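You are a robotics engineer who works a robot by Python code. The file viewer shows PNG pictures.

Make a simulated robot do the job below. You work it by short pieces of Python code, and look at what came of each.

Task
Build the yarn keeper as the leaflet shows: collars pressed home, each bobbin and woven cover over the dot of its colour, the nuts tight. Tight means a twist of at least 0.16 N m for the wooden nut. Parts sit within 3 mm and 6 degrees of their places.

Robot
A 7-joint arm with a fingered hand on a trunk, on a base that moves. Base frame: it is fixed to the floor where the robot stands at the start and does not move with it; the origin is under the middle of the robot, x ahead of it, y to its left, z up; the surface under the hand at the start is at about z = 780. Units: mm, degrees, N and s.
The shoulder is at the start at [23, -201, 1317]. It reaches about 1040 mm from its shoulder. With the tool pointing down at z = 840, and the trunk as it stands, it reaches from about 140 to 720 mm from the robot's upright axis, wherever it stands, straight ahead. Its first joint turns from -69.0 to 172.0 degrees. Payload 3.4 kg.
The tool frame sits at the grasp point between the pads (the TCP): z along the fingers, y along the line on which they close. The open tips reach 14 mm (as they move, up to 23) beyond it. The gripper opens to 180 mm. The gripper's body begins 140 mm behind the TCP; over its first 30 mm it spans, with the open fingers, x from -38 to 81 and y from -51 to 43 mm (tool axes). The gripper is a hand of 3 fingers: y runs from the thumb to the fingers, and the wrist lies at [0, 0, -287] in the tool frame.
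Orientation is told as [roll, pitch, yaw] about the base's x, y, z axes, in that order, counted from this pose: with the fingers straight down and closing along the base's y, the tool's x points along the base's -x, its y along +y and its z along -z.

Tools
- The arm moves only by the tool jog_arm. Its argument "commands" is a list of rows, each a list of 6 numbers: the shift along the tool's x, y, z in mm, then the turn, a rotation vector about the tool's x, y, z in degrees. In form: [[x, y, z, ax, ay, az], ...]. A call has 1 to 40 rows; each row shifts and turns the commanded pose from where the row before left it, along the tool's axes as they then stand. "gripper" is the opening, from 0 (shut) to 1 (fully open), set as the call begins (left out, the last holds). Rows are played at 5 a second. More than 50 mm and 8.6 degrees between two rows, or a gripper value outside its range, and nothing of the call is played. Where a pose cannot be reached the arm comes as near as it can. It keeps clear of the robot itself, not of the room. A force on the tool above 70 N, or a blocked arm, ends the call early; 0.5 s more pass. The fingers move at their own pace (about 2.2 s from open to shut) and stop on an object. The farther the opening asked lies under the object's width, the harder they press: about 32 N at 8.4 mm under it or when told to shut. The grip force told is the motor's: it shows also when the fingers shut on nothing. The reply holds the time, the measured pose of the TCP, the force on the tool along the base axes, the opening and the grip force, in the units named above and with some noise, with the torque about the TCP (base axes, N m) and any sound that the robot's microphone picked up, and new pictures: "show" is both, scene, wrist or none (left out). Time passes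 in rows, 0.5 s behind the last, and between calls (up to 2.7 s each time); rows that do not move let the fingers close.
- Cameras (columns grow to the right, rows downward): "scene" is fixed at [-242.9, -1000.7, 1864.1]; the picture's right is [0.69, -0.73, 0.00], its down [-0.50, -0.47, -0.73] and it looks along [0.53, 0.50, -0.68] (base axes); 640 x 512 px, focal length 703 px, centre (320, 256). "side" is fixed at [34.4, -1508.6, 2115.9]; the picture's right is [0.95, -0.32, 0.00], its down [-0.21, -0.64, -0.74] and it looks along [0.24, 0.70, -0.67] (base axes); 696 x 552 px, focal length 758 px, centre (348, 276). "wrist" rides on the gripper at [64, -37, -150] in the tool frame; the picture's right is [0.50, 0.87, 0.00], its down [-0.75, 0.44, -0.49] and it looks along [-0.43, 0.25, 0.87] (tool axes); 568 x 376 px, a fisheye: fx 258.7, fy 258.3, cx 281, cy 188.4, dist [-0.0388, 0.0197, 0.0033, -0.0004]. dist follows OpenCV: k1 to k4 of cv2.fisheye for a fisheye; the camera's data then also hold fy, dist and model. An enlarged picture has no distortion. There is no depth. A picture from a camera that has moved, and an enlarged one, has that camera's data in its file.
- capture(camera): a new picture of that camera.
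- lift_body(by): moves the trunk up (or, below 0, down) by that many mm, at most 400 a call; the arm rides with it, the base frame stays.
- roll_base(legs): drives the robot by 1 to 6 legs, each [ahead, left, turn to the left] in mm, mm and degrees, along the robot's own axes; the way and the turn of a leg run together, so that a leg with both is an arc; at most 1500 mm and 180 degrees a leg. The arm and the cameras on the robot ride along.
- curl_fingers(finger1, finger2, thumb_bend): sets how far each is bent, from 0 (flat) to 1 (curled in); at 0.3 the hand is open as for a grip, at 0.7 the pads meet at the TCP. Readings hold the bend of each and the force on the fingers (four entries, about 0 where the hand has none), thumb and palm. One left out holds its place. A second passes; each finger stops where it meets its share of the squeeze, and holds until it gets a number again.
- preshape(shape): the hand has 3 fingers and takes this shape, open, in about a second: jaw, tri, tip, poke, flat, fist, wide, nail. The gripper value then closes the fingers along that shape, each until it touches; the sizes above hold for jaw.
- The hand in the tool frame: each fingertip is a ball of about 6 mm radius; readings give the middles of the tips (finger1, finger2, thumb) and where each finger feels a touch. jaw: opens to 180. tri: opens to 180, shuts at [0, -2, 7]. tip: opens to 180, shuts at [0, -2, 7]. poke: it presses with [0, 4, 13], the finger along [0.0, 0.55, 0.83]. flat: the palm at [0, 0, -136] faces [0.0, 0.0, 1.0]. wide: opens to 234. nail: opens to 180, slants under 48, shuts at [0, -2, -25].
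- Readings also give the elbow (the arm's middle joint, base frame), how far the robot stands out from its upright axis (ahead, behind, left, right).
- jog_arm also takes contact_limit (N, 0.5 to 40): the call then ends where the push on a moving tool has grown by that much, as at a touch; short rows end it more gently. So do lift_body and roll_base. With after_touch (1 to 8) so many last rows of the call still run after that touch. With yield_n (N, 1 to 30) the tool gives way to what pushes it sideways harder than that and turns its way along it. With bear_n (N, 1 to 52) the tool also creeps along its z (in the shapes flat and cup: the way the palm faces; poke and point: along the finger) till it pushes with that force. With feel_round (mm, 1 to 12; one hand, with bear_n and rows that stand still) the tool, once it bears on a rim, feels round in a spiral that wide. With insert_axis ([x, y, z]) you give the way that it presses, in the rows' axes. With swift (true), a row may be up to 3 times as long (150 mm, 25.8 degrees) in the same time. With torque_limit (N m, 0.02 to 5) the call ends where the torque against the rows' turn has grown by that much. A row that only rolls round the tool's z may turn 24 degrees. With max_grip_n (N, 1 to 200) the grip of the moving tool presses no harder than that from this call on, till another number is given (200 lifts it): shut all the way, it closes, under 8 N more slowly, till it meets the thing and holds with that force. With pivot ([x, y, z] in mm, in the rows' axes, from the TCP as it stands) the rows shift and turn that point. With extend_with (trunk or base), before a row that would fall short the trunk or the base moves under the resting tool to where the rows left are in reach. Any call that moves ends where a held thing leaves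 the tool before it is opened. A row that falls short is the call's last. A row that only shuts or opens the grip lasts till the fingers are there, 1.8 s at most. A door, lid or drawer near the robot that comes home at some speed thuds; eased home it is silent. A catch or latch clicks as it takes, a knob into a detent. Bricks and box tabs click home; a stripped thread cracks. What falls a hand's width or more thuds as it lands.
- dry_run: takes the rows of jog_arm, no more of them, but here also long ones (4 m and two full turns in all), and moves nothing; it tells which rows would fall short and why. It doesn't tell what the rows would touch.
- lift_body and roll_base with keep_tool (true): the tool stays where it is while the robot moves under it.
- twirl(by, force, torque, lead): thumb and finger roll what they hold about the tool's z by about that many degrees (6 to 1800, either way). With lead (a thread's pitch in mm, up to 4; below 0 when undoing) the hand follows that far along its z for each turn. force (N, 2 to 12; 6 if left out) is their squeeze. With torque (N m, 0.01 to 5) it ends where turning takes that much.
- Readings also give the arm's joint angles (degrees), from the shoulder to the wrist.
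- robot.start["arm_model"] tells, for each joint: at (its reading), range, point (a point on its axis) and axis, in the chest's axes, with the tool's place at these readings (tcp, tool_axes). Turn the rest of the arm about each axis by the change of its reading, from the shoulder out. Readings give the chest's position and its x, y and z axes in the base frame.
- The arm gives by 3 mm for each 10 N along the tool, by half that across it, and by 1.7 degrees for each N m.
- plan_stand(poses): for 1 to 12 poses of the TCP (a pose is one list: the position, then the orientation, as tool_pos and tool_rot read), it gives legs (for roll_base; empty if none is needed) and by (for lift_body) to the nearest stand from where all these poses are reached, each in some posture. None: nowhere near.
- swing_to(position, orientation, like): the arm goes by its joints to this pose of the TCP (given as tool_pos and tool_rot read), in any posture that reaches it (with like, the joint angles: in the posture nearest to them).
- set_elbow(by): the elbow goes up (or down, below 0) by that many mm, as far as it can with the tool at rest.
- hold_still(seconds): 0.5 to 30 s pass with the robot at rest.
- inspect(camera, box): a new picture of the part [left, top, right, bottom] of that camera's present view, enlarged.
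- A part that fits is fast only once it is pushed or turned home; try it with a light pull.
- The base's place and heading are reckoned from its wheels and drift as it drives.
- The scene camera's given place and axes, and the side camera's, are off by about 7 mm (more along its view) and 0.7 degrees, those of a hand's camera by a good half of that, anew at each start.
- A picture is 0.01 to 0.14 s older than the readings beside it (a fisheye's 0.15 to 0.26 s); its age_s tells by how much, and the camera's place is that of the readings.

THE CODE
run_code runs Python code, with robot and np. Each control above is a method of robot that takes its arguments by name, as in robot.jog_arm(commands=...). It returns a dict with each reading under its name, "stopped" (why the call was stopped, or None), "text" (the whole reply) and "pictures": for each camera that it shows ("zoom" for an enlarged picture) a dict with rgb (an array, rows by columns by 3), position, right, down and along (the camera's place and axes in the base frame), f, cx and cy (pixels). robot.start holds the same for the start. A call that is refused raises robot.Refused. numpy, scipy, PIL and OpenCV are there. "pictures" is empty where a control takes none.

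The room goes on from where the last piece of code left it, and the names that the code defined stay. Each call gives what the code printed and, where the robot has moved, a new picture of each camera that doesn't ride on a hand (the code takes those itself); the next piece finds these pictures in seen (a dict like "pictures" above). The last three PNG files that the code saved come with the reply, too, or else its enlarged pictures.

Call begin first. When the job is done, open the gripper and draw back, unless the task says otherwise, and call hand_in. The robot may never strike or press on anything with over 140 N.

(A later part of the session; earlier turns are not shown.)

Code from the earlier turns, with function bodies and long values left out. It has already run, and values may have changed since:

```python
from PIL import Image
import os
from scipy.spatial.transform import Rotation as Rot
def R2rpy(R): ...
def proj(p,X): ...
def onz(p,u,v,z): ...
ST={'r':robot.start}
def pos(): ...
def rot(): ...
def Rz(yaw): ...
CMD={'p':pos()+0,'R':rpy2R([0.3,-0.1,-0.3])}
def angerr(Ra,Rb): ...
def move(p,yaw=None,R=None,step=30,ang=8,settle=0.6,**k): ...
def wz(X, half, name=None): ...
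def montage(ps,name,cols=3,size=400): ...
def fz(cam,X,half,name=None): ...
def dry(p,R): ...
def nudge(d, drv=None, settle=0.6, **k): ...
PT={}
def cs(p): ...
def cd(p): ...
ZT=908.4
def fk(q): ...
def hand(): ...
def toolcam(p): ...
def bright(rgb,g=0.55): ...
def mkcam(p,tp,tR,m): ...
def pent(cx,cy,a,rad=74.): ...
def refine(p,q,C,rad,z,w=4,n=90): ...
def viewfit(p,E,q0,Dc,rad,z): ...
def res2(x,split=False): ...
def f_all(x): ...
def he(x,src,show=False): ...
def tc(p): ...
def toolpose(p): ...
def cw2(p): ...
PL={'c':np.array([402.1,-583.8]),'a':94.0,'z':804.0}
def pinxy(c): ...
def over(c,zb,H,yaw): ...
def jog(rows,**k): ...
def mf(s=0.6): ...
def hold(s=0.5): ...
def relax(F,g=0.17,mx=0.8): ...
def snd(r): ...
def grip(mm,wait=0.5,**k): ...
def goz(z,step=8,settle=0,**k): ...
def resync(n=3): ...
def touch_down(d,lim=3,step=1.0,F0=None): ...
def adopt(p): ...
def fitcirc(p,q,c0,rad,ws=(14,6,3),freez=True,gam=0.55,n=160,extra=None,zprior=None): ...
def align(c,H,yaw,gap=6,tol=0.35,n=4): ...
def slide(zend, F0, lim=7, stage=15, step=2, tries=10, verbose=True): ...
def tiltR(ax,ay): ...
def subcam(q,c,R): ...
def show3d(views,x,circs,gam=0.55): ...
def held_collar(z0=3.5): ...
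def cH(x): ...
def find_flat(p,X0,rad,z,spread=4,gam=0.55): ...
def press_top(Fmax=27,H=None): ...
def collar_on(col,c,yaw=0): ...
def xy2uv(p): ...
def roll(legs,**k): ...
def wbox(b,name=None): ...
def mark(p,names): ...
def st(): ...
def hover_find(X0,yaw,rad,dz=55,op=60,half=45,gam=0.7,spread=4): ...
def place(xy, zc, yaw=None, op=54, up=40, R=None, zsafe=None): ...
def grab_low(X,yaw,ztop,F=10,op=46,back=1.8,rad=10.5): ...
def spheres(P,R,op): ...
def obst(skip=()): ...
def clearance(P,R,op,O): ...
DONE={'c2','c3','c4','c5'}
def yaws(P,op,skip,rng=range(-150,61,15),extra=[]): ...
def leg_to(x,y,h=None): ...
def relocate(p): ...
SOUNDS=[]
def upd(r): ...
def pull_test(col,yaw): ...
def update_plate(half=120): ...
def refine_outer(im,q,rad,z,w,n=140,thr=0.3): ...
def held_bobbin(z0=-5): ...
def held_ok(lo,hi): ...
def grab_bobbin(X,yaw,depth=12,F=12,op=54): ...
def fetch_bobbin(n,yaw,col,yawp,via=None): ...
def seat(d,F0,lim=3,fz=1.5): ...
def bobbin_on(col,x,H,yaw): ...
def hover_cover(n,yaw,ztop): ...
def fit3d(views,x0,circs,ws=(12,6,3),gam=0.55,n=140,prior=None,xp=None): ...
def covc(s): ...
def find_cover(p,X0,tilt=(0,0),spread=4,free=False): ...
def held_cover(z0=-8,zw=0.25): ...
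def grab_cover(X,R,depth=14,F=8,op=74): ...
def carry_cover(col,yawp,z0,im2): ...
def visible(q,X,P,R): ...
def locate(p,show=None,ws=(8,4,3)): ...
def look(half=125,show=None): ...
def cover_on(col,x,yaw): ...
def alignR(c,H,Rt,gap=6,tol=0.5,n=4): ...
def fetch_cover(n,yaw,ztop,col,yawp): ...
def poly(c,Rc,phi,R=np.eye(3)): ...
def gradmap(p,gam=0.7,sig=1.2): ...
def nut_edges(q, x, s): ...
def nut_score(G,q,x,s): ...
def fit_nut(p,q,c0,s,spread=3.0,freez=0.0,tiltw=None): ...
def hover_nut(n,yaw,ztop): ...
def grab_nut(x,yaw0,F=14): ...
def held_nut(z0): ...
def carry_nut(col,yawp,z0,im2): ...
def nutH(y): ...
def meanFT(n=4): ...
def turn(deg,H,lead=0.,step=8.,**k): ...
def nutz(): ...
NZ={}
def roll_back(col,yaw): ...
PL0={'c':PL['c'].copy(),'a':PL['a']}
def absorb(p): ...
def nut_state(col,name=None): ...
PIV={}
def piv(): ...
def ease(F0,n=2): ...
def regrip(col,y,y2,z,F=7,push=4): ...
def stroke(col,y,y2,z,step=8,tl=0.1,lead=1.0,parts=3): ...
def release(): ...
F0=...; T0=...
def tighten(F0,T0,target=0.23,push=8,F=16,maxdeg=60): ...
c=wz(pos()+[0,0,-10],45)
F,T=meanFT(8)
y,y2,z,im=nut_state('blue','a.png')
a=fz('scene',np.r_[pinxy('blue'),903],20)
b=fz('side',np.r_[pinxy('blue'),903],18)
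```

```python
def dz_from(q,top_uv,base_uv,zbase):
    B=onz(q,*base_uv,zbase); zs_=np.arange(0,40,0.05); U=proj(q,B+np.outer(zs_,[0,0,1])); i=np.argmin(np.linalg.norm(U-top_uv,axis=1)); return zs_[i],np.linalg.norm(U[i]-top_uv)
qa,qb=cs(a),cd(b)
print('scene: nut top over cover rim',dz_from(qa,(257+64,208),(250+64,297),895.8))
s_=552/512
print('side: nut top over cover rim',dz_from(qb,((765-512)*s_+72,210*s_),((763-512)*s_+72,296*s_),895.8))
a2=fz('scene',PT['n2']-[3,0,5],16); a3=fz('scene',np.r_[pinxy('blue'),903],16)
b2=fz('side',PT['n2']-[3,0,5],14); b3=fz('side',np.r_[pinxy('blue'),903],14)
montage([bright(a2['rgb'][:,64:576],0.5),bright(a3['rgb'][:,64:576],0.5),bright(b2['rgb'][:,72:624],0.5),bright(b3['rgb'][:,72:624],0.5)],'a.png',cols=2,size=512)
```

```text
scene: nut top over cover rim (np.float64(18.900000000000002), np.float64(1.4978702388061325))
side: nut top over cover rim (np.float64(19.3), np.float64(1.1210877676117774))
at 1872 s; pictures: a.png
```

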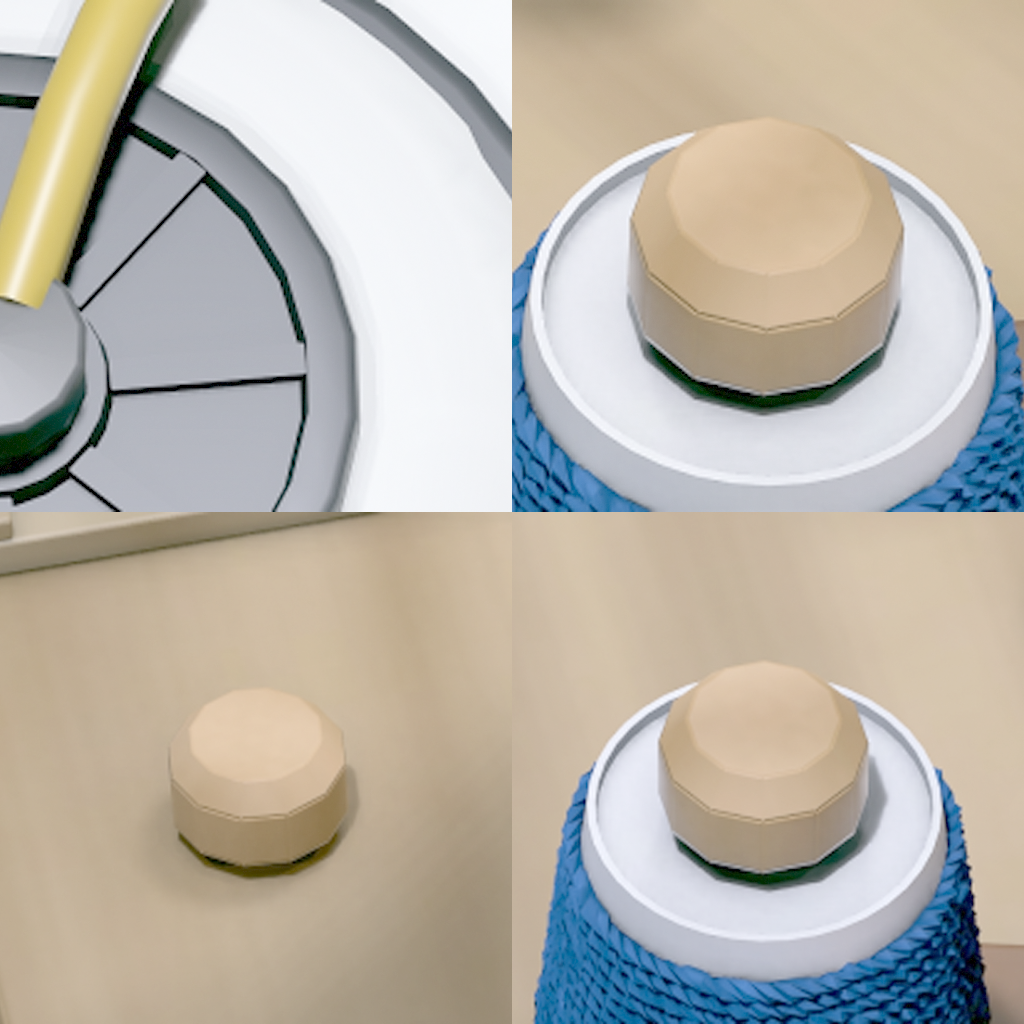

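```python
DONE.add('n1'); YAW0={'blue':82,'yellow':76,'red':64,'white':64,'green':76}
def fetch_nut(n,col,ztop,yaw=0):
    x,sc,im=hover_nut(n,yaw,ztop); st()
    if sc<1.5: Image.fromarray(im).save('a.png'); return None
    ok,im2,y=grab_nut(x,yaw)
    if not ok:
        Image.fromarray(im if im2 is None else np.hstack([im,im2])).save('a.png'); return None
    return carry_nut(col,YAW0[col],y[2],im2)
print(dry([353,-235,794],Rz(0)))
yh=fetch_nut('n4','yellow',808,-20)
```

```text
every row is in reach
fingertips at the last pose, as now bent (base frame): [[329.0, -221.0, 785.0], [377.0, -221.0, 785.0], [353.0, -262.0, 786.0]]
nut [594.2   10.94 808.     0.     0.     3.43] 2.4179794406976014
q [67.5, 21.8, -74.2, 94.3, 67.6, -97.6, -5.4] elbow [355.3, -266.9, 1110.7] out [672.0, 270.0, 261.0, 393.0] chest z 1253.4
touch True 801.3 expected 802.3
before closing [-0.05  1.83 -2.94  0.    0.   14.07] 2.3468011889013534
before closing [-0.6   1.35 -2.94  0.    0.   14.55] 2.341474165074396
tips [[15.8, 10.1, 6.8], [-15.5, 8.7, 6.9], [0.6, -16.2, 6.6]] centre [0.51 1.4 ] 17.595791621759624 [6.8 6.9 6.6] forces [10.5, 9.5, 0.1] [0.0, 8.1, 0.0] touch [[13.6, 8.7, 7.1], [-11.7, 7.4, 6.1], [1.1, -12.9, 5.7]] open 25.3 ff 9.5
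q [72.2, 79.0, -68.6, 93.0, 85.9, -92.4, -155.7] elbow [103.8, -512.6, 1230.7] out [573.0, 273.0, 261.0, 689.0] chest z 1255.1
nut in hand [ 0.67  1.67 -4.35 -2.05 -1.08 16.13] 2.3775232942272004 tips [1.15 0.58]
at 1905 s; pictures: scene, side, a.png
```

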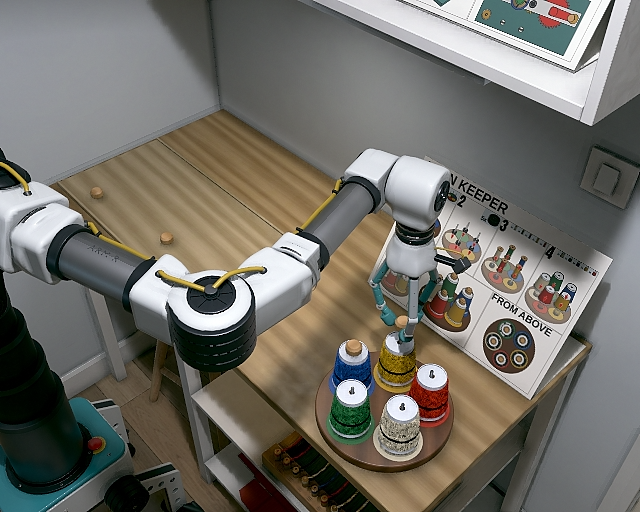

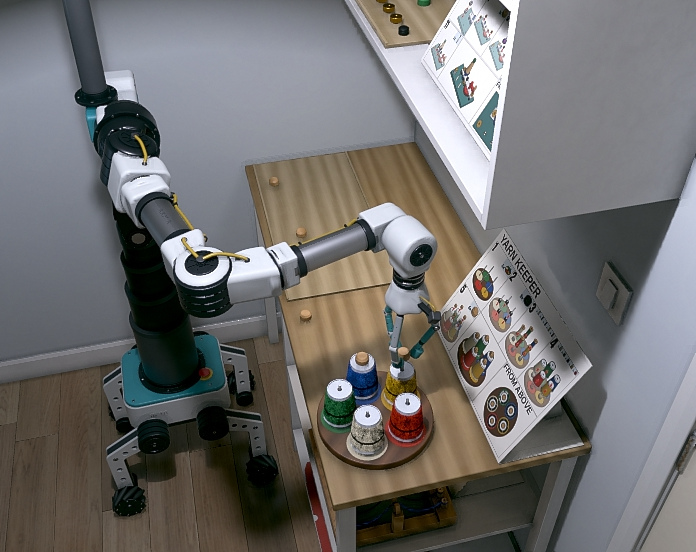

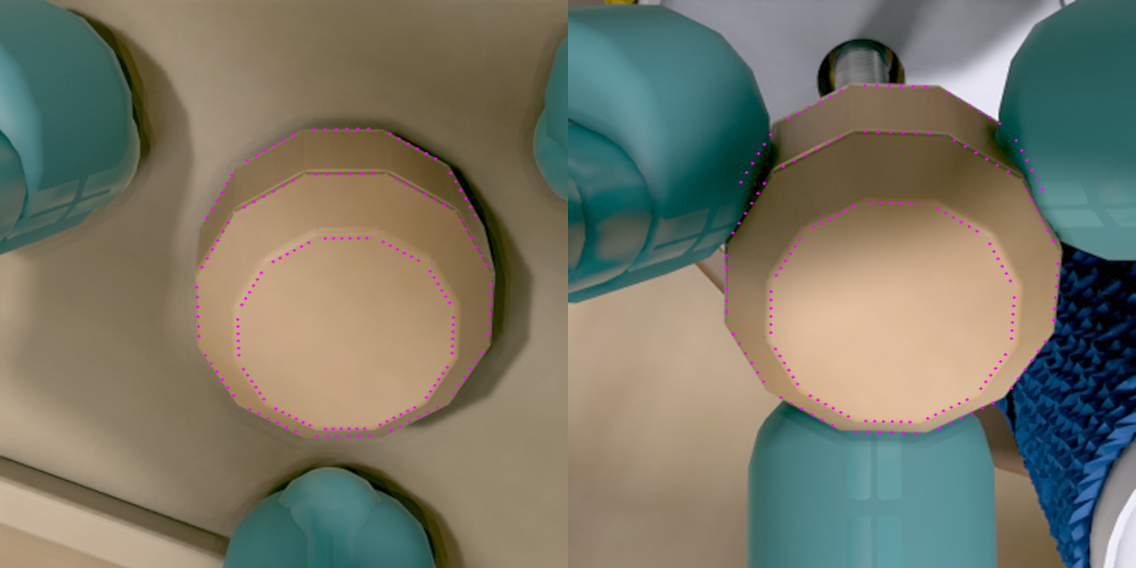

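```python
def start_nut(col,yh):
    H=nutH(yh); Rt=Rz(YAW0[col])
    absorb(wz([*PL['c'],804],125))
    if not alignR(col,H,Rt,gap=4,tol=0.35,n=5): print('not aligned'); return False
    F0,T0=meanFT(3)
    t=seat(17,F0,lim=3,fz=1.5); F=mf()-F0; depth=ZT-(CMD['p'][2]-H[2]); print('bears',t,'depth',round(depth,1),F)
    if not t or depth<6.5: print('not on the thread'); return False
    PIV['X']=CMD['p']+CMD['R']@H
    grip(0,0.5,max_grip_n=8)
    for i in range(3):
        Fn=mf(0.5)-F0
        if Fn[2]>3: break
        nudge([0,0,-0.8],settle=0)
    ease(F0); j7=ST['r']['joint angles'][6]; total=min(318,166-j7); log=[]
    for k in range(3):
        r,d=turn(total/3,piv(),lead=1.0,torque_limit=0.12); F,T=meanFT(2)
        log.append((round(float(d)),[round(float(f),1) for f in F-F0],round(float((T-T0)[2]),3),bool(r['stopped'])))
        if r['stopped'] and (T-T0)[2]>0.09: print('early torque',log); return False
        ease(F0,1)
    print('  first turn',log)
    out=[]
    for i in range(9):
        nudge([0,0,0.7],settle=0); F=mf(0.5)-F0; out.append(round(float(F[2]),1))
        if F[2]<-1.6: break
    print('  pull',out)
    if F[2]>-1.6: print('thread not taken'); return False
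    nudge([0,0,-1.0]); grip(42); NZ[col]=919.8; roll_back(col,YAW0[col]); return True
def run_nut(col,maxn=6):
    for k in range(maxn):
        y,y2,z,im=nut_state(col)
        if abs(z-NZ[col])>2.5: print('odd height'); Image.fromarray(im).save('a.png'); return False
        stopped,done,F0,T0=stroke(col,y,y2,z,step=8 if z>917.6 else 5)
        if stopped: break
        NZ[col]=z-1; release(); roll_back(col,YAW0[col])
    else: return False
    if z>918: print('stiff too early'); return False
    tz=tighten(F0,T0,target=0.245,maxdeg=45); hand()
    turn(-5,piv(),step=2); release(); F,T=meanFT(6); print('  free',F-F0,T-T0,'net twist',round(tz-(T-T0)[2],3))
    NZ[col]=916.3; roll_back(col,YAW0[col]); y,y2,z,im=nut_state(col,'a.png')
    return tz>=0.245
ok=start_nut('yellow',yh); print(ok)
if ok: y,y2,z,im=nut_state('yellow','a.png')
else: a=fz('scene',np.r_[pinxy('yellow'),905],22,'a.png')
```

```text
align err [-1.41 -1.35 23.62] ang 0.15 x [0.05 0.91 1.03] 230
 align err [ 0.63  0.87 -1.79] ang 0.2 x [-0.13  0.31  0.86] 219
 align err [-0.45  0.17 -0.47] ang 0.13 x [-0.59 -0.11  1.13] 220
 align err [-0.08 -0.33 -0.23] ang 0.12 x [0.1  0.5  0.36] 217
bears True depth 9.3 [ 0.22 -0.13  3.1 ]
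  first turn [(106, [2.0, -2.4, 3.6], 0.007, False), (106, [-0.0, -1.4, 2.0], 0.027, False), (106, [-0.1, -3.0, 2.0], 0.022, False)]
  pull [0.4, -0.3, -2.2]
True
 yellow nut top z by size 920.88 by sight 919.60; phase on plate 4.4 score 2.61; plate moved [0.51 2.28] -0.8 217
at 1948 s; pictures: scene, side, a.png
```

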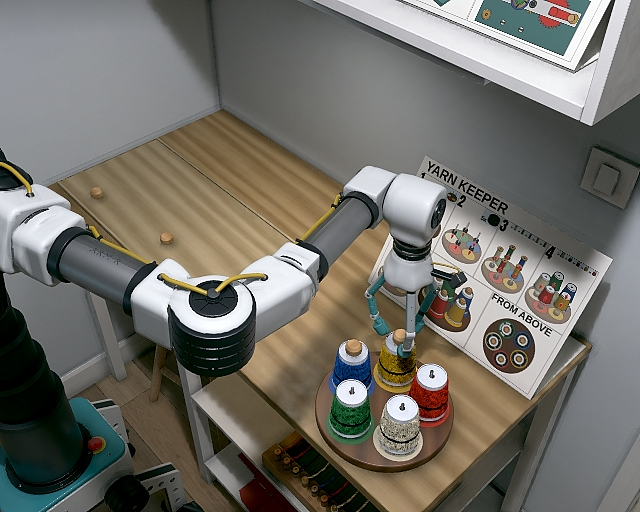

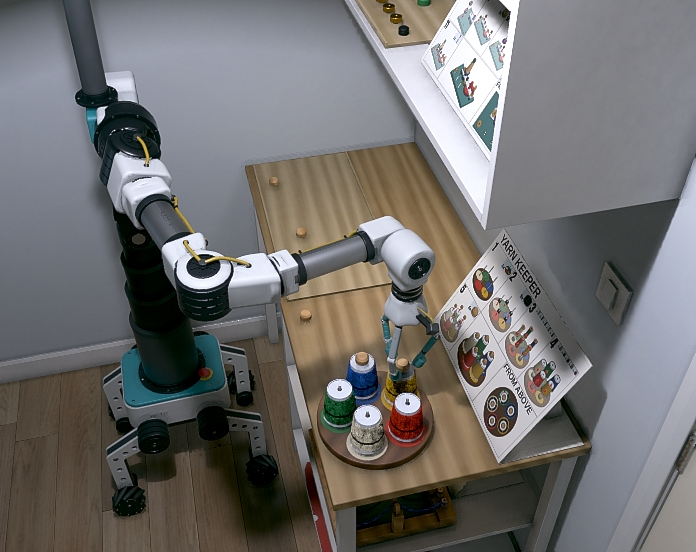

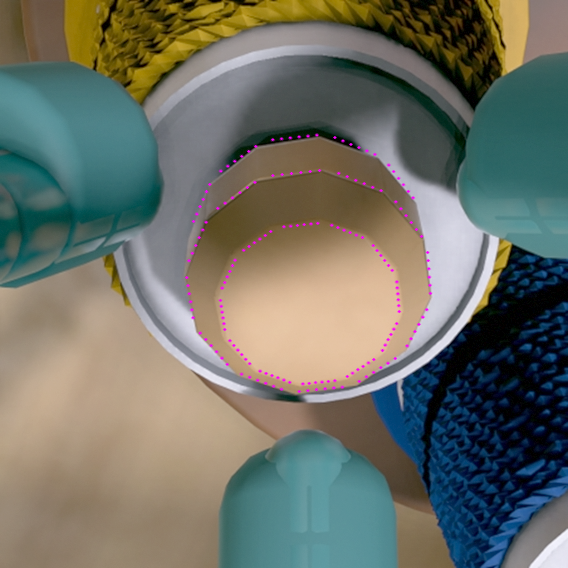

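```python
DONE.add('n4'); print(run_nut('yellow'))
```

```text
yellow nut top z by size 921.37 by sight 920.03; phase on plate 4.4 score 2.59; plate moved [0.51 2.28] -0.8 214
  stroke [(106, [-2.5, -0.4, 2.3], 0.015, False), (106, [-2.7, -0.6, 2.5], 0.0, False), (106, [-0.7, 1.1, 1.7], 0.005, False)] pivot [0.26 0.22]
 yellow nut top z by size 919.62 by sight 918.60; phase on plate 21.0 score 2.63; plate moved [0.51 2.28] -0.8 213
  stroke [(105, [-1.8, -0.9, 2.4], 0.048, False), (105, [1.6, -0.5, 1.8], 0.058, False), (105, [1.8, -0.8, 1.8], 0.043, False)] pivot [-0.62  1.04]
 yellow nut top z by size 919.49 by sight 917.73; phase on plate 4.5 score 2.56; plate moved [0.51 2.28] -0.8 219
  stroke [(106, [0.8, -2.2, 2.1], 0.04, False), (106, [0.4, -0.6, 2.1], 0.03, False), (106, [0.5, -0.4, 1.8], 0.04, False)] pivot [1.2  1.21]
 yellow nut top z by size 917.69 by sight 917.17; phase on plate 28.7 score 2.61; plate moved [0.51 2.28] -0.8 212
  stroke [(106, [-0.6, -2.6, 4.4], 0.032, False), (72, [0.3, 2.8, 1.3], 0.137, True)] pivot [0.89 1.04]
  tighten [(0, 0.127, [-1.4, 2.6, 7.2]), (2.5, 0.167, [-0.9, 2.8, 5.4]), (5.0, 0.192, [-1.0, 2.5, 5.4]), (6.5, 0.195, [-0.7, 2.5, 5.6]), (8.0, 0.193, [-0.2, 2.9, 6.5]), (9.5, 0.228, [-1.0, 2.3, 5.4]), (11.0, 0.232, [-0.1, 3.2, 5.4]), (12.5, 0.245, [0.4, 3.7, 5.2])]
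tips [[15.4, 8.2, 5.7], [-15.7, 10.6, 7.4], [-0.2, -16.3, 5.9]] centre [-0.78  1.28] 17.592957614185533 [5.7 7.4 5.9] forces [18.0, 18.2, 0.0] [0.1, 12.1, 0.0] touch [[13.1, 7.8, 6.8], [-13.2, 8.2, 7.0], [0.0, -11.8, 6.2]] open 24.4 ff 16.0
  free [-0.18  0.08  0.28] [ 0.01  0.01 -0.01] net twist 0.253
 yellow nut top z by size 917.06 by sight 916.54; phase on plate 3.9 score 2.60; plate moved [1.41 1.77] -1.1 214
True
at 2119 s; pictures: scene, side, a.png
```

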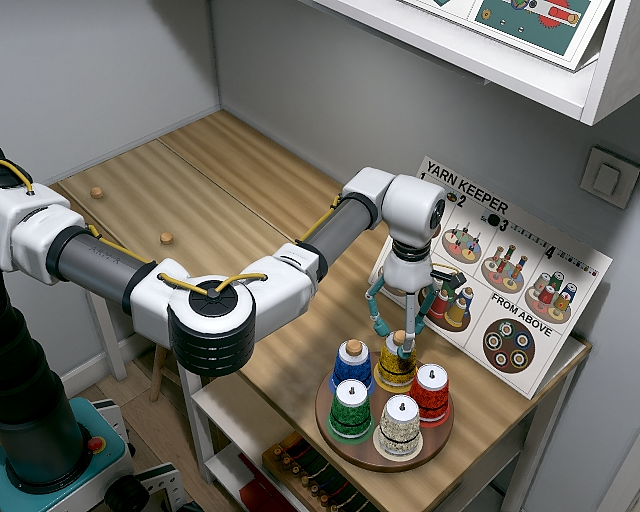

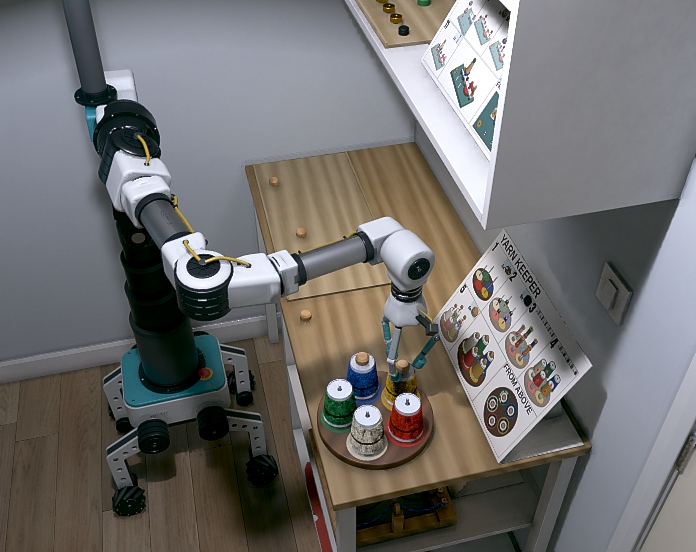

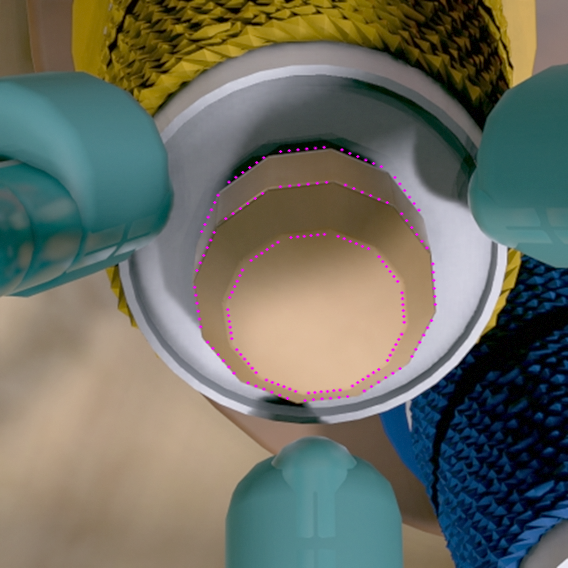

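```python
yh=fetch_nut('n3','red',808,-20)
if yh is not None:
    os.replace('a.png','b.png'); im_=Image.open('b.png').copy()
    ok=start_nut('red',yh); print(ok); DONE.add('n3'); im_.save('b.png')
    if ok: y,y2,z,im=nut_state('red','a.png')
    else: a=fz('scene',np.r_[pinxy('red'),905],22,'a.png')
```

```text
nut [428.31  70.64 808.     0.     0.     0.19] 2.2112646525938375
q [67.5, 25.1, -84.9, 123.0, 68.4, -97.2, 22.7] elbow [347.2, -287.0, 1113.1] out [502.0, 270.0, 261.0, 403.0] chest z 1257.9
touch True 803.5 expected 802.3
before closing [ 1.07  0.77 -2.56  0.    0.   14.26] 2.1411202510629175
before closing [ 1.14 -0.16 -3.    0.    0.   14.81] 2.1648418380331114
tips [[17.8, 10.4, 7.1], [-13.2, 8.4, 6.0], [-0.8, -15.1, 5.8]] centre [2.79 1.82] 17.292053409689704 [7.1 6.  5.8] forces [15.2, 12.0, 0.1] [0.1, 11.2, 0.1] touch [[14.7, 7.5, 7.3], [-9.9, 7.0, 6.4], [1.0, -12.7, 6.0]] open 24.8 ff 14.6
q [72.7, 79.6, -68.5, 80.4, 85.9, -92.1, -156.9] elbow [100.5, -513.3, 1231.4] out [553.0, 273.0, 261.0, 780.0] chest z 1253.5
nut in hand [ 2.22  1.63 -3.53 -0.07 -1.65 18.17] 2.2922863427041538 tips [2.17 1.5 ]
 align err [-0.54 -1.04 20.92] ang 0.15 x [0.57 0.82 0.43] 168
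 align err [ 1.02 -0.31 -0.51] ang 0.16 x [0.96 1.68 0.97] 168
 align err [ 0.6  -0.26 -0.26] ang 0.17 x [0.99 0.94 0.72] 174
 align err [-0.7   0.51  0.19] ang 0.18 x [1.43 0.28 1.57] 171
 align err [-0.23 -0.13 -0.65] ang 0.17 x [0.56 0.38 0.79] 171
bears True depth 9.9 [ 0.84 -0.19  3.4 ]
  first turn [(106, [0.8, -0.0, 3.6], 0.03, False), (106, [1.1, -1.0, 3.0], 0.025, False), (106, [-0.6, -2.3, 2.8], -0.02, False)]
  pull [0.9, 0.1, -0.5, -2.1]
True
 red nut top z by size 919.89 by sight 918.94; phase on plate 23.0 score 2.50; plate moved [1.41 1.77] -1.1 185
at 2196 s; pictures: scene, side, b.png, a.png
```

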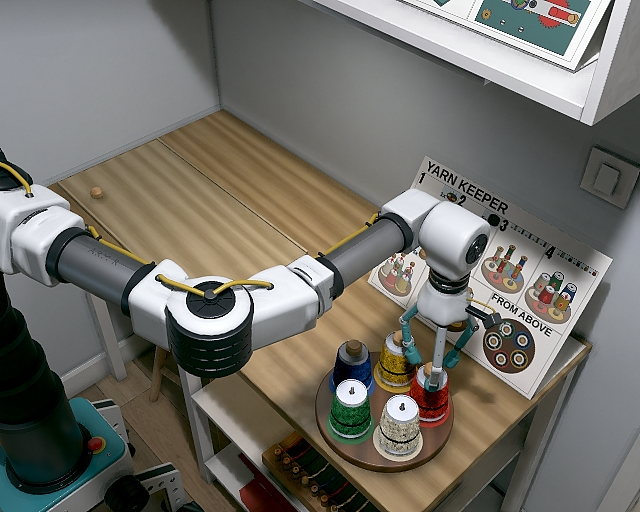

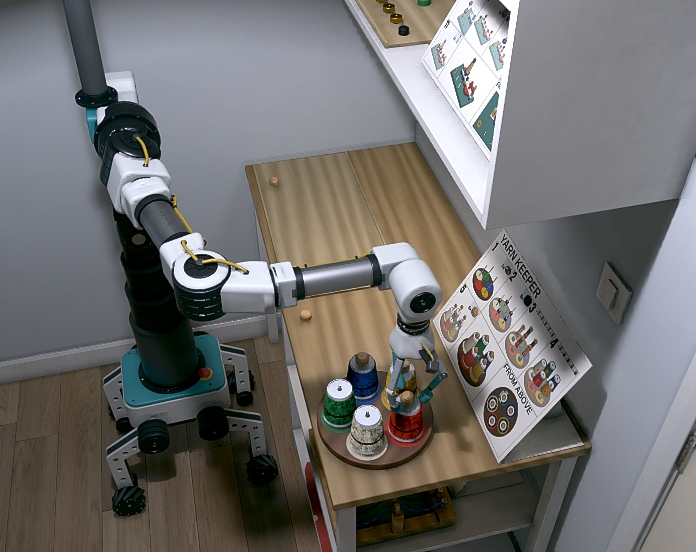

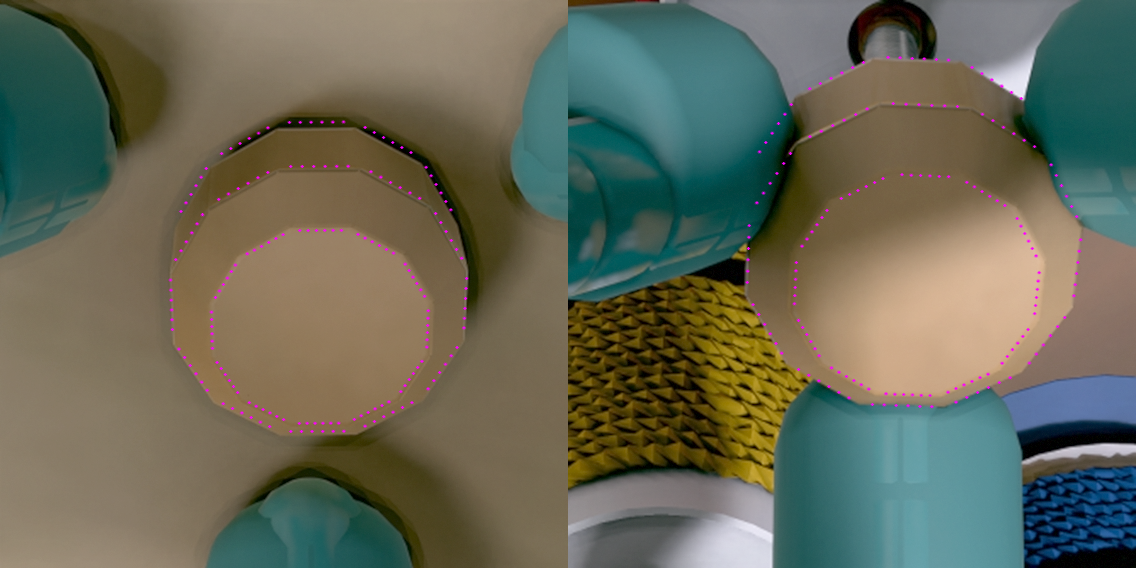

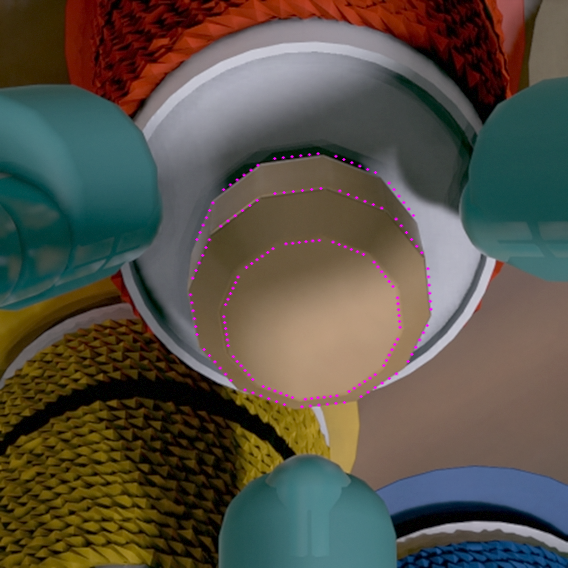

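```python
print(pos(), rot())
print(run_nut('red'))
print(SOUNDS)
```

```text
[ 450.2 -639.8  921.3] [[-0.44 -0.9  -0.  ]
 [-0.9   0.44  0.  ]
 [ 0.    0.   -1.  ]]
 red nut top z by size 920.00 by sight 918.90; phase on plate 23.0 score 2.51; plate moved [1.41 1.77] -1.1 192
  stroke [(106, [-1.9, 0.4, 2.4], 0.025, False), (106, [-1.8, 2.2, 1.6], 0.04, False), (106, [-0.3, 3.2, -0.1], 0.02, False)] pivot [-0.06  0.7 ]
 red nut top z by size 919.64 by sight 919.10; phase on plate 15.8 score 2.39; plate moved [1.41 1.77] -1.1 194
  stroke [(106, [-0.1, -0.3, 3.6], 0.0, False), (106, [-1.5, -0.5, 4.0], -0.005, False), (106, [-0.1, -2.1, 3.7], 0.025, False)] pivot [1.26 1.43]
 red nut top z by size 918.25 by sight 917.59; phase on plate 22.6 score 2.52; plate moved [0.11 1.65] -1.1 195
  stroke [(106, [1.5, -3.3, 3.3], 0.018, False), (106, [0.6, -2.8, 1.8], 0.018, False), (106, [2.2, -0.9, 2.2], 0.023, False)] pivot [ 1.63 -0.03]
 red nut top z by size 917.21 by sight 916.45; phase on plate 11.4 score 2.49; plate moved [0.11 1.65] -1.1 193
  stroke [(106, [-1.3, 1.3, 1.5], 0.017, False), (69, [2.2, 0.1, -0.2], 0.107, True)] pivot [0.04 1.07]
  tighten [(0, 0.14, [1.1, 1.5, 8.5]), (2.5, 0.168, [-0.6, 2.4, 7.1]), (5.0, 0.18, [0.7, 3.0, 7.1]), (7.5, 0.217, [1.9, 1.8, 6.9]), (9.0, 0.233, [1.8, 0.5, 6.9]), (10.5, 0.248, [-0.0, 1.8, 7.0])]
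tips [[14.7, 9.7, 5.9], [-15.1, 10.5, 5.7], [-0.4, -14.7, 6.7]] centre [-0.41  2.18] 16.880146758205175 [5.9 5.7 6.7] forces [16.1, 19.3, 0.1] [0.0, 13.1, 0.1] touch [[12.3, 7.8, 5.7], [-14.5, 7.9, 5.6], [0.1, -11.7, 7.5]] open 24.8 ff 16.3
  free [-0.01  0.03  0.12] [ 0.02 -0.01 -0.01] net twist 0.257
 red nut top z by size 916.93 by sight 916.16; phase on plate 22.9 score 2.50; plate moved [0.11 1.65] -1.1 196
True
[]
at 2366 s; pictures: scene, side, a.png
```

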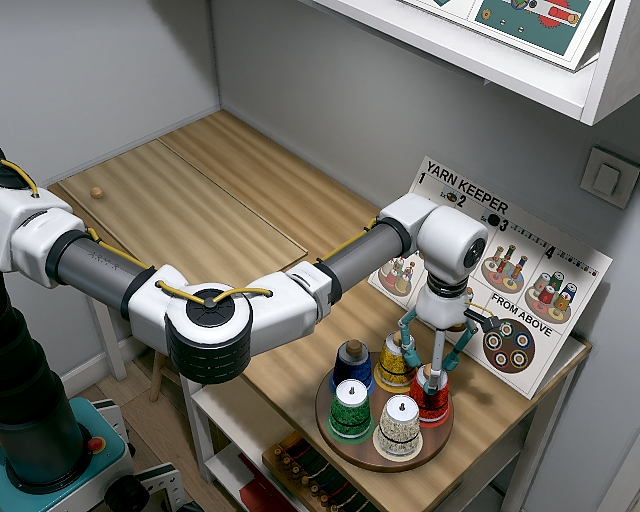

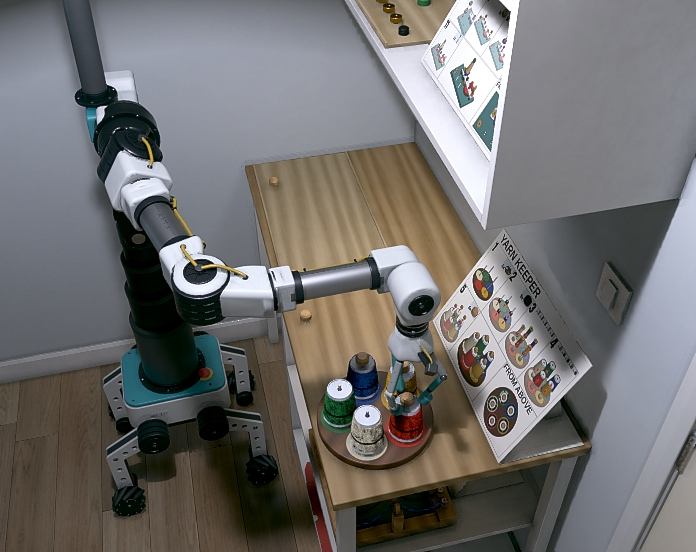

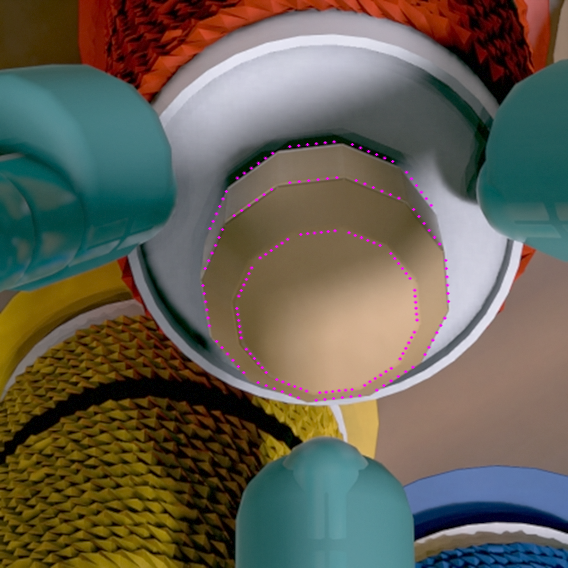

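```python
print(DONE, PT.get('n5'), PT.get('n2'))
yh=fetch_nut('n5','white',808,-20)
print(yh)
```

```text
{'c2', 'wcov', 'n1', 'gcov', 'rbob', 'gbob', 'bcov', 'c5', 'rcov', 'n4', 'c4', 'c1', 'wbob', 'c3', 'n3', 'bbob', 'ybob', 'ycov'} [420. 335. 808.] [ 353.31 -235.11  796.  ]
nut [418.17 330.67 808.     0.     0.    31.26] 2.117872626020833
q [72.6, -14.4, -90.6, 87.5, 71.4, -93.2, 28.5] elbow [376.1, -29.4, 1134.8] out [477.0, 269.0, 355.0, 273.0] chest z 1253.7
touch True 802.0 expected 802.3
before closing [-0.54  0.63 -3.07  0.    0.   14.77] 2.1448038226560633
tips [[13.4, 9.4, 5.7], [-17.4, 10.1, 6.5], [0.3, -16.4, 6.4]] centre [-2.2   1.09] 17.67077288010177 [5.7 6.5 6.4] forces [11.1, 14.2, 0.0] [0.1, 12.0, 0.0] touch [[10.7, 7.9, 6.5], [-14.5, 8.2, 6.7], [-0.6, -13.0, 6.2]] open 25.8 ff 14.0
q [68.5, 94.6, -70.0, 95.1, 91.0, -86.1, -156.0] elbow [8.7, -522.4, 1260.2] out [461.0, 274.0, 261.0, 788.0] chest z 1250.1
nut in hand [-2.76  2.15 -3.75 -1.81 -1.51 11.58] 2.19110732357763 tips [-1.74  1.66]
[-2.76  2.15 -3.75 -1.81 -1.51 11.58]
at 2406 s; pictures: scene, side, a.png
```

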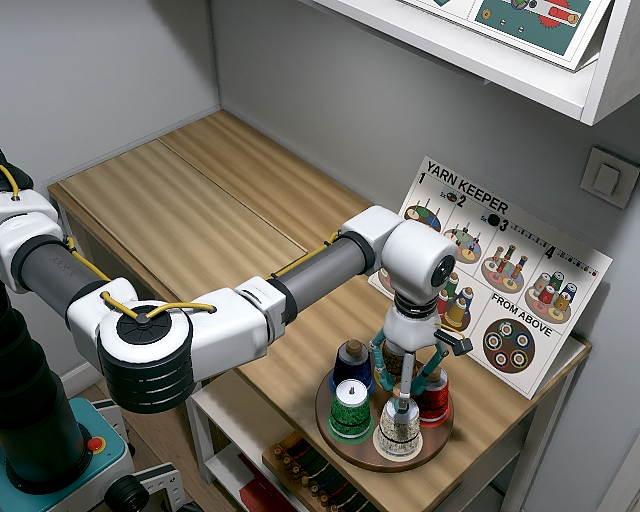

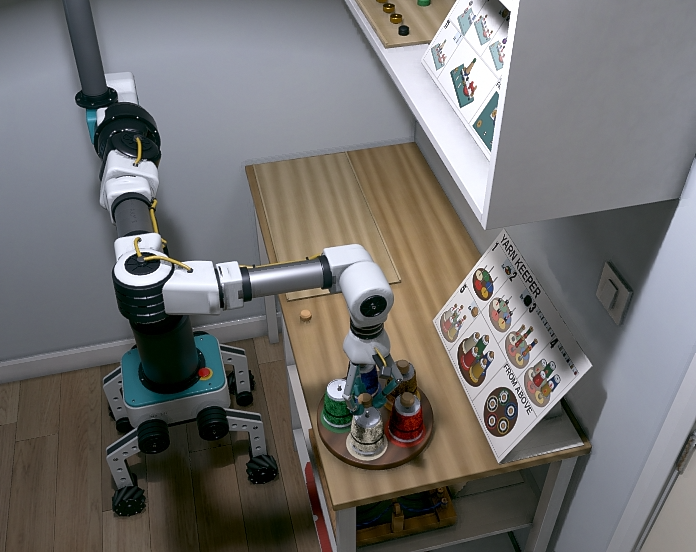

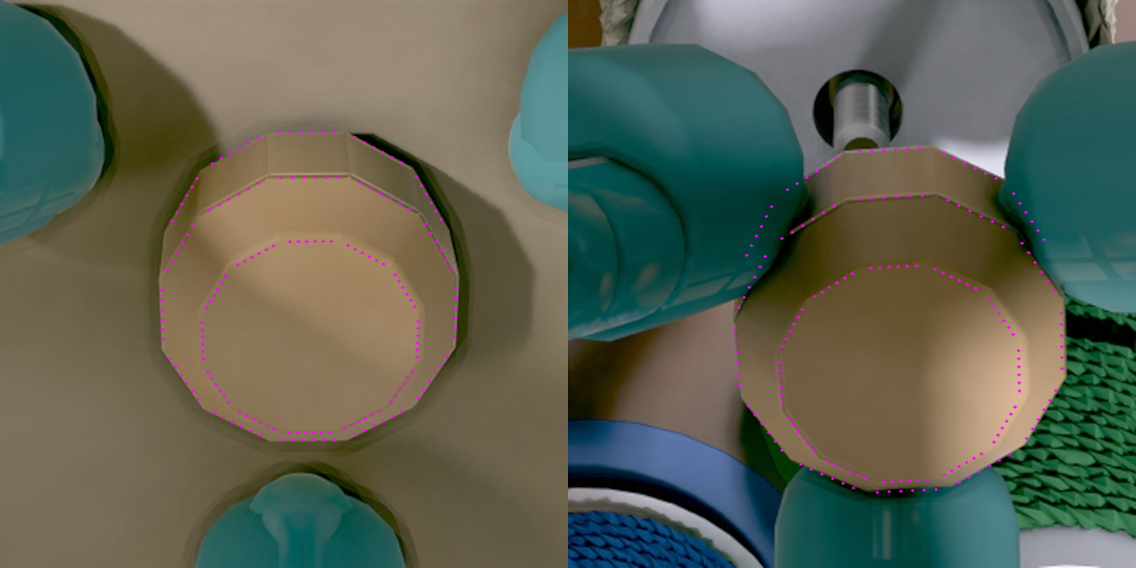

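```python
r=start_nut('white',yh)
print(r)
DONE.add('n5')
print(SOUNDS)
```

```text
 align err [-3.43  3.47 17.97] ang 0.29 x [ 0.41 -0.32  0.61] 200
 align err [-0.42  0.56  0.81] ang 0.25 x [ 0.75  0.35 -0.15] 203
 align err [0.56 0.71 0.02] ang 0.25 x [ 0.59 -0.73  1.21] 203
 align err [-0.27 -0.53 -0.33] ang 0.26 x [0.62 0.17 1.29] 205
 align err [-0.31 -0.6  -0.31] ang 0.27 x [0.62 0.15 1.26] 200
bears True depth 9.8 [0.38 0.99 3.36]
  first turn [(106, [1.7, -0.5, 1.6], 0.045, False), (106, [0.7, -2.6, 0.6], 0.01, False), (106, [0.8, -0.9, -0.3], 0.015, False)]
  pull [-1.3, -2.1]
True
[]
at 2451 s; pictures: scene, side, 3002_zoom.png, 3006_zoom.png, 3010_zoom.png
```

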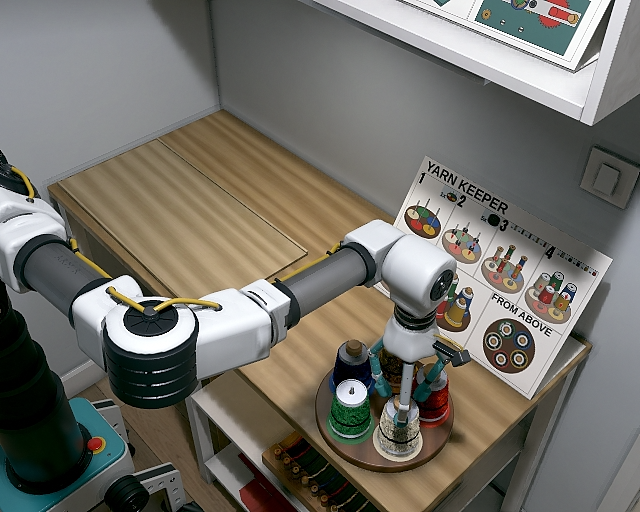

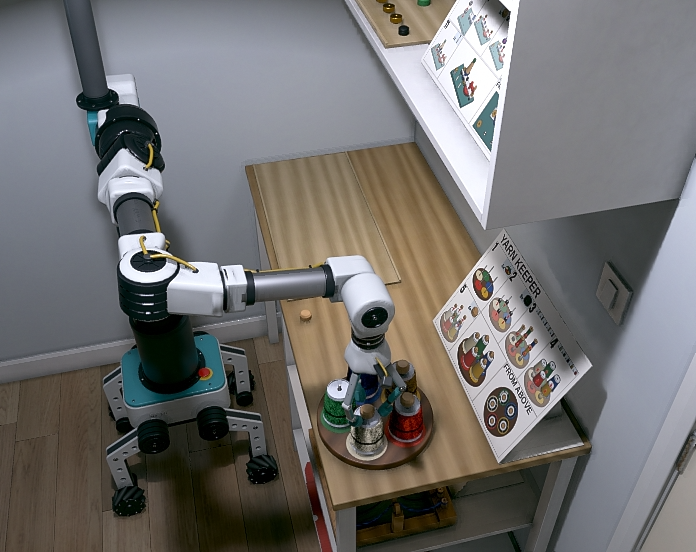

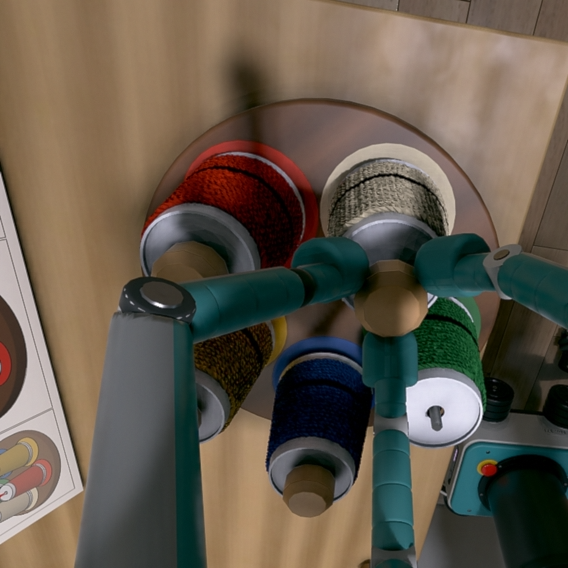

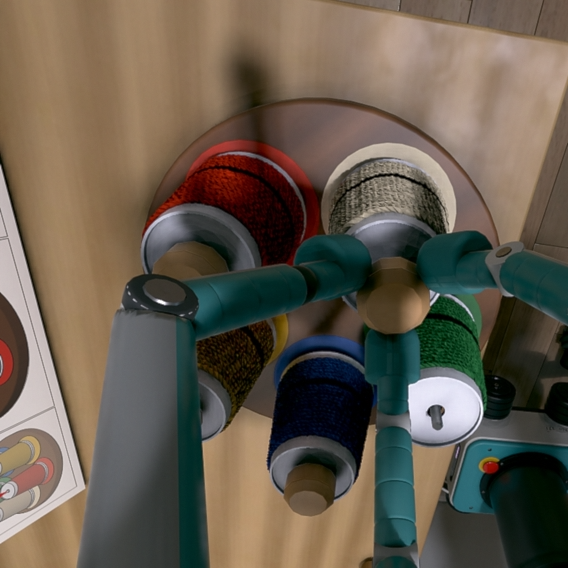

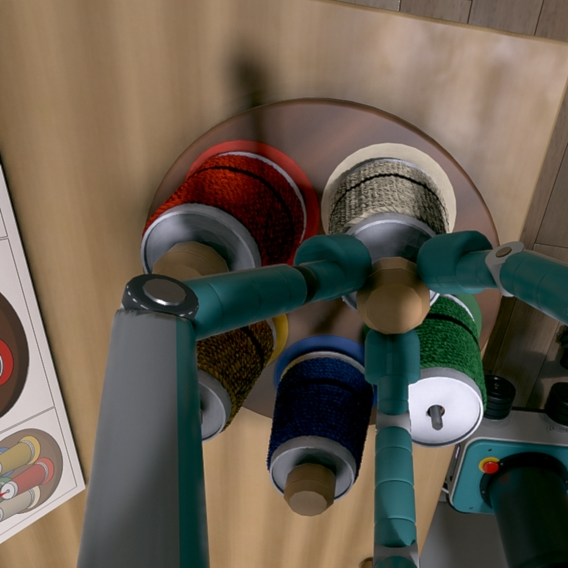

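```python
print(run_nut('white'))
print(SOUNDS)
```

```text
white nut top z by size 921.45 by sight 919.89; phase on plate 3.9 score 2.34; plate moved [0.11 1.65] -1.1 218
  stroke [(103, [1.2, 2.4, 3.6], 0.03, False), (103, [0.3, -1.8, 3.8], 0.03, False), (103, [-1.8, 2.6, 2.4], 0.035, False)] pivot [-0.47 -0.77]
 white nut top z by size 920.80 by sight 918.97; phase on plate 29.0 score 2.35; plate moved [0.11 1.65] -1.1 219
  stroke [(106, [-1.6, 2.2, 1.9], 0.032, False), (106, [0.1, 2.1, 1.7], 0.022, False), (106, [2.2, -0.4, 1.6], 0.032, False)] pivot [-0.97  0.38]
 white nut top z by size 920.00 by sight 918.33; phase on plate 16.0 score 2.41; plate moved [0.11 1.65] -1.1 220
  stroke [(106, [-0.3, -0.8, 4.0], 0.03, False), (106, [-0.7, 0.5, 3.3], 0.04, False), (106, [0.8, -1.3, 2.2], 0.045, False)] pivot [-0.57  0.01]
 white nut top z by size 919.32 by sight 917.37; phase on plate 28.4 score 2.34; plate moved [0.11 1.65] -1.1 217
  stroke [(106, [1.1, -1.1, 3.2], 0.02, False), (94, [2.4, -2.5, 0.5], 0.06, True), (12, [-4.2, -1.9, 0.3], 0.09, False), (30, [1.4, -4.5, 0.9], 0.05, True), (23, [0.8, 2.6, 1.4], 0.095, True), (38, [0.7, 0.2, 1.4], 0.0, True), (16, [2.9, -0.6, -0.2], 0.1, False)] pivot [1.1  0.53]
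 white nut top z by size 918.85 by sight 917.02; phase on plate 4.1 score 2.35; plate moved [-0.67  1.73] -1.7 212
  stroke [(24, [-1.0, -1.3, 0.0], 0.082, True)] pivot [-0.23 -0.04]
  tighten [(0, 0.098, [-2.1, -1.8, 8.5]), (2.5, 0.173, [-1.7, -1.4, 8.8]), (5.0, 0.198, [-1.9, -1.8, 7.1]), (6.5, 0.225, [-2.2, -2.2, 6.8]), (8.0, 0.228, [-1.6, -2.2, 8.3]), (9.5, 0.242, [-1.4, -2.1, 7.0]), (11.0, 0.268, [-1.5, -1.9, 8.4])]
tips [[15.2, 8.4, 6.2], [-16.7, 8.9, 6.0], [-0.2, -16.1, 5.0]] centre [-0.86  1.41] 17.519642607457293 [6.2 6.  5. ] forces [15.1, 17.0, 0.0] [0.0, 13.0, 0.0] touch [[11.5, 8.5, 6.0], [-14.1, 6.9, 6.1], [-1.2, -12.7, 5.0]] open 27.8 ff 16.2
  free [0.74 0.27 2.15] [ 0.07 -0.03 -0.02] net twist 0.287
 white nut top z by size 918.20 by sight 916.83; phase on plate 28.1 score 2.30; plate moved [0.33 2.6 ] -1.9 217
True
[]
at 2665 s; pictures: scene, side, a.png
```

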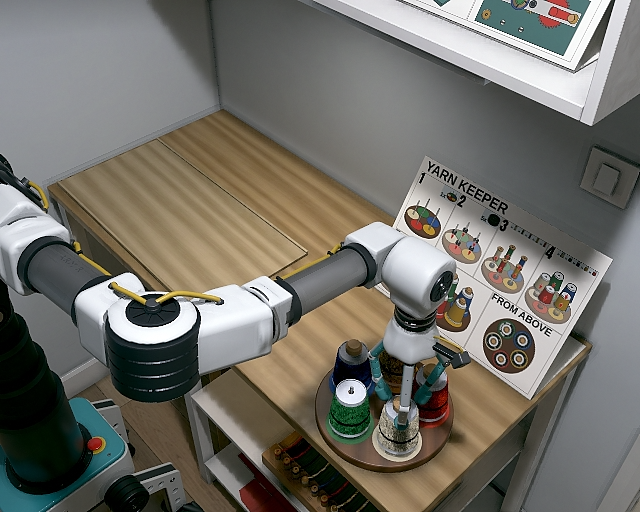

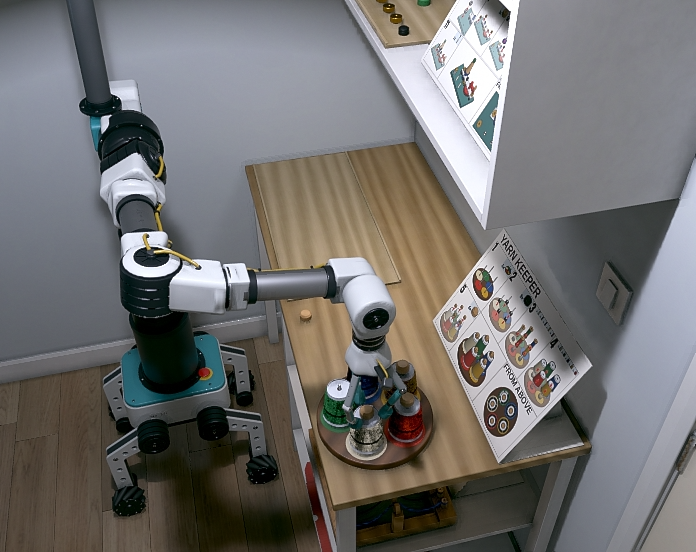

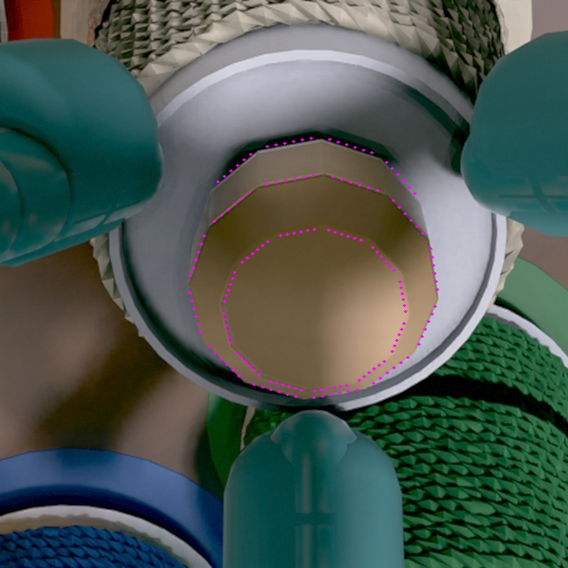

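```python
yh=fetch_nut('n2','green',800,0)
print(yh)
print(SOUNDS)
```

```text
OFF [ 6.59 -6.29  2.3 ]
nut [ 350.93 -234.23  800.      0.      0.      3.37] 2.4849086022952536
q [18.2, 63.4, -32.4, 142.6, 63.2, -102.0, -32.1] elbow [89.8, -476.4, 1075.0] out [432.0, 272.0, 261.0, 623.0] chest z 1247.7
touch True 794.2 expected 794.3
before closing [-1.13 -0.48 -2.4   0.    0.   15.29] 2.533817113023736
before closing [ 0.25  0.25 -3.28  0.    0.   14.76] 2.539125859260422
tips [[15.5, 10.2, 5.3], [-17.5, 10.3, 6.9], [0.6, -14.5, 6.3]] centre [-1.02  3.32] 17.89554288889114 [5.3 6.9 6.3] forces [11.2, 14.6, 0.0] [0.0, 11.8, 0.0] touch [[11.6, 10.7, 7.1], [-14.3, 8.6, 6.8], [-1.4, -10.7, 5.2]] open 24.3 ff 14.0
OFF [ -0.25   1.56 -87.4 ]
q [9.6, 106.7, -37.5, 112.0, 95.7, -57.0, -155.6] elbow [17.6, -506.2, 1342.7] out [429.0, 273.0, 261.0, 699.0] chest z 1249.4
nut in hand [-3.28  3.36 -3.82 -0.11 -0.15 23.47] 1.7057083546789895 tips [-2.7   3.18]
[-3.28  3.36 -3.82 -0.11 -0.15 23.47]
[]
at 2696 s; pictures: scene, side, a.png
```

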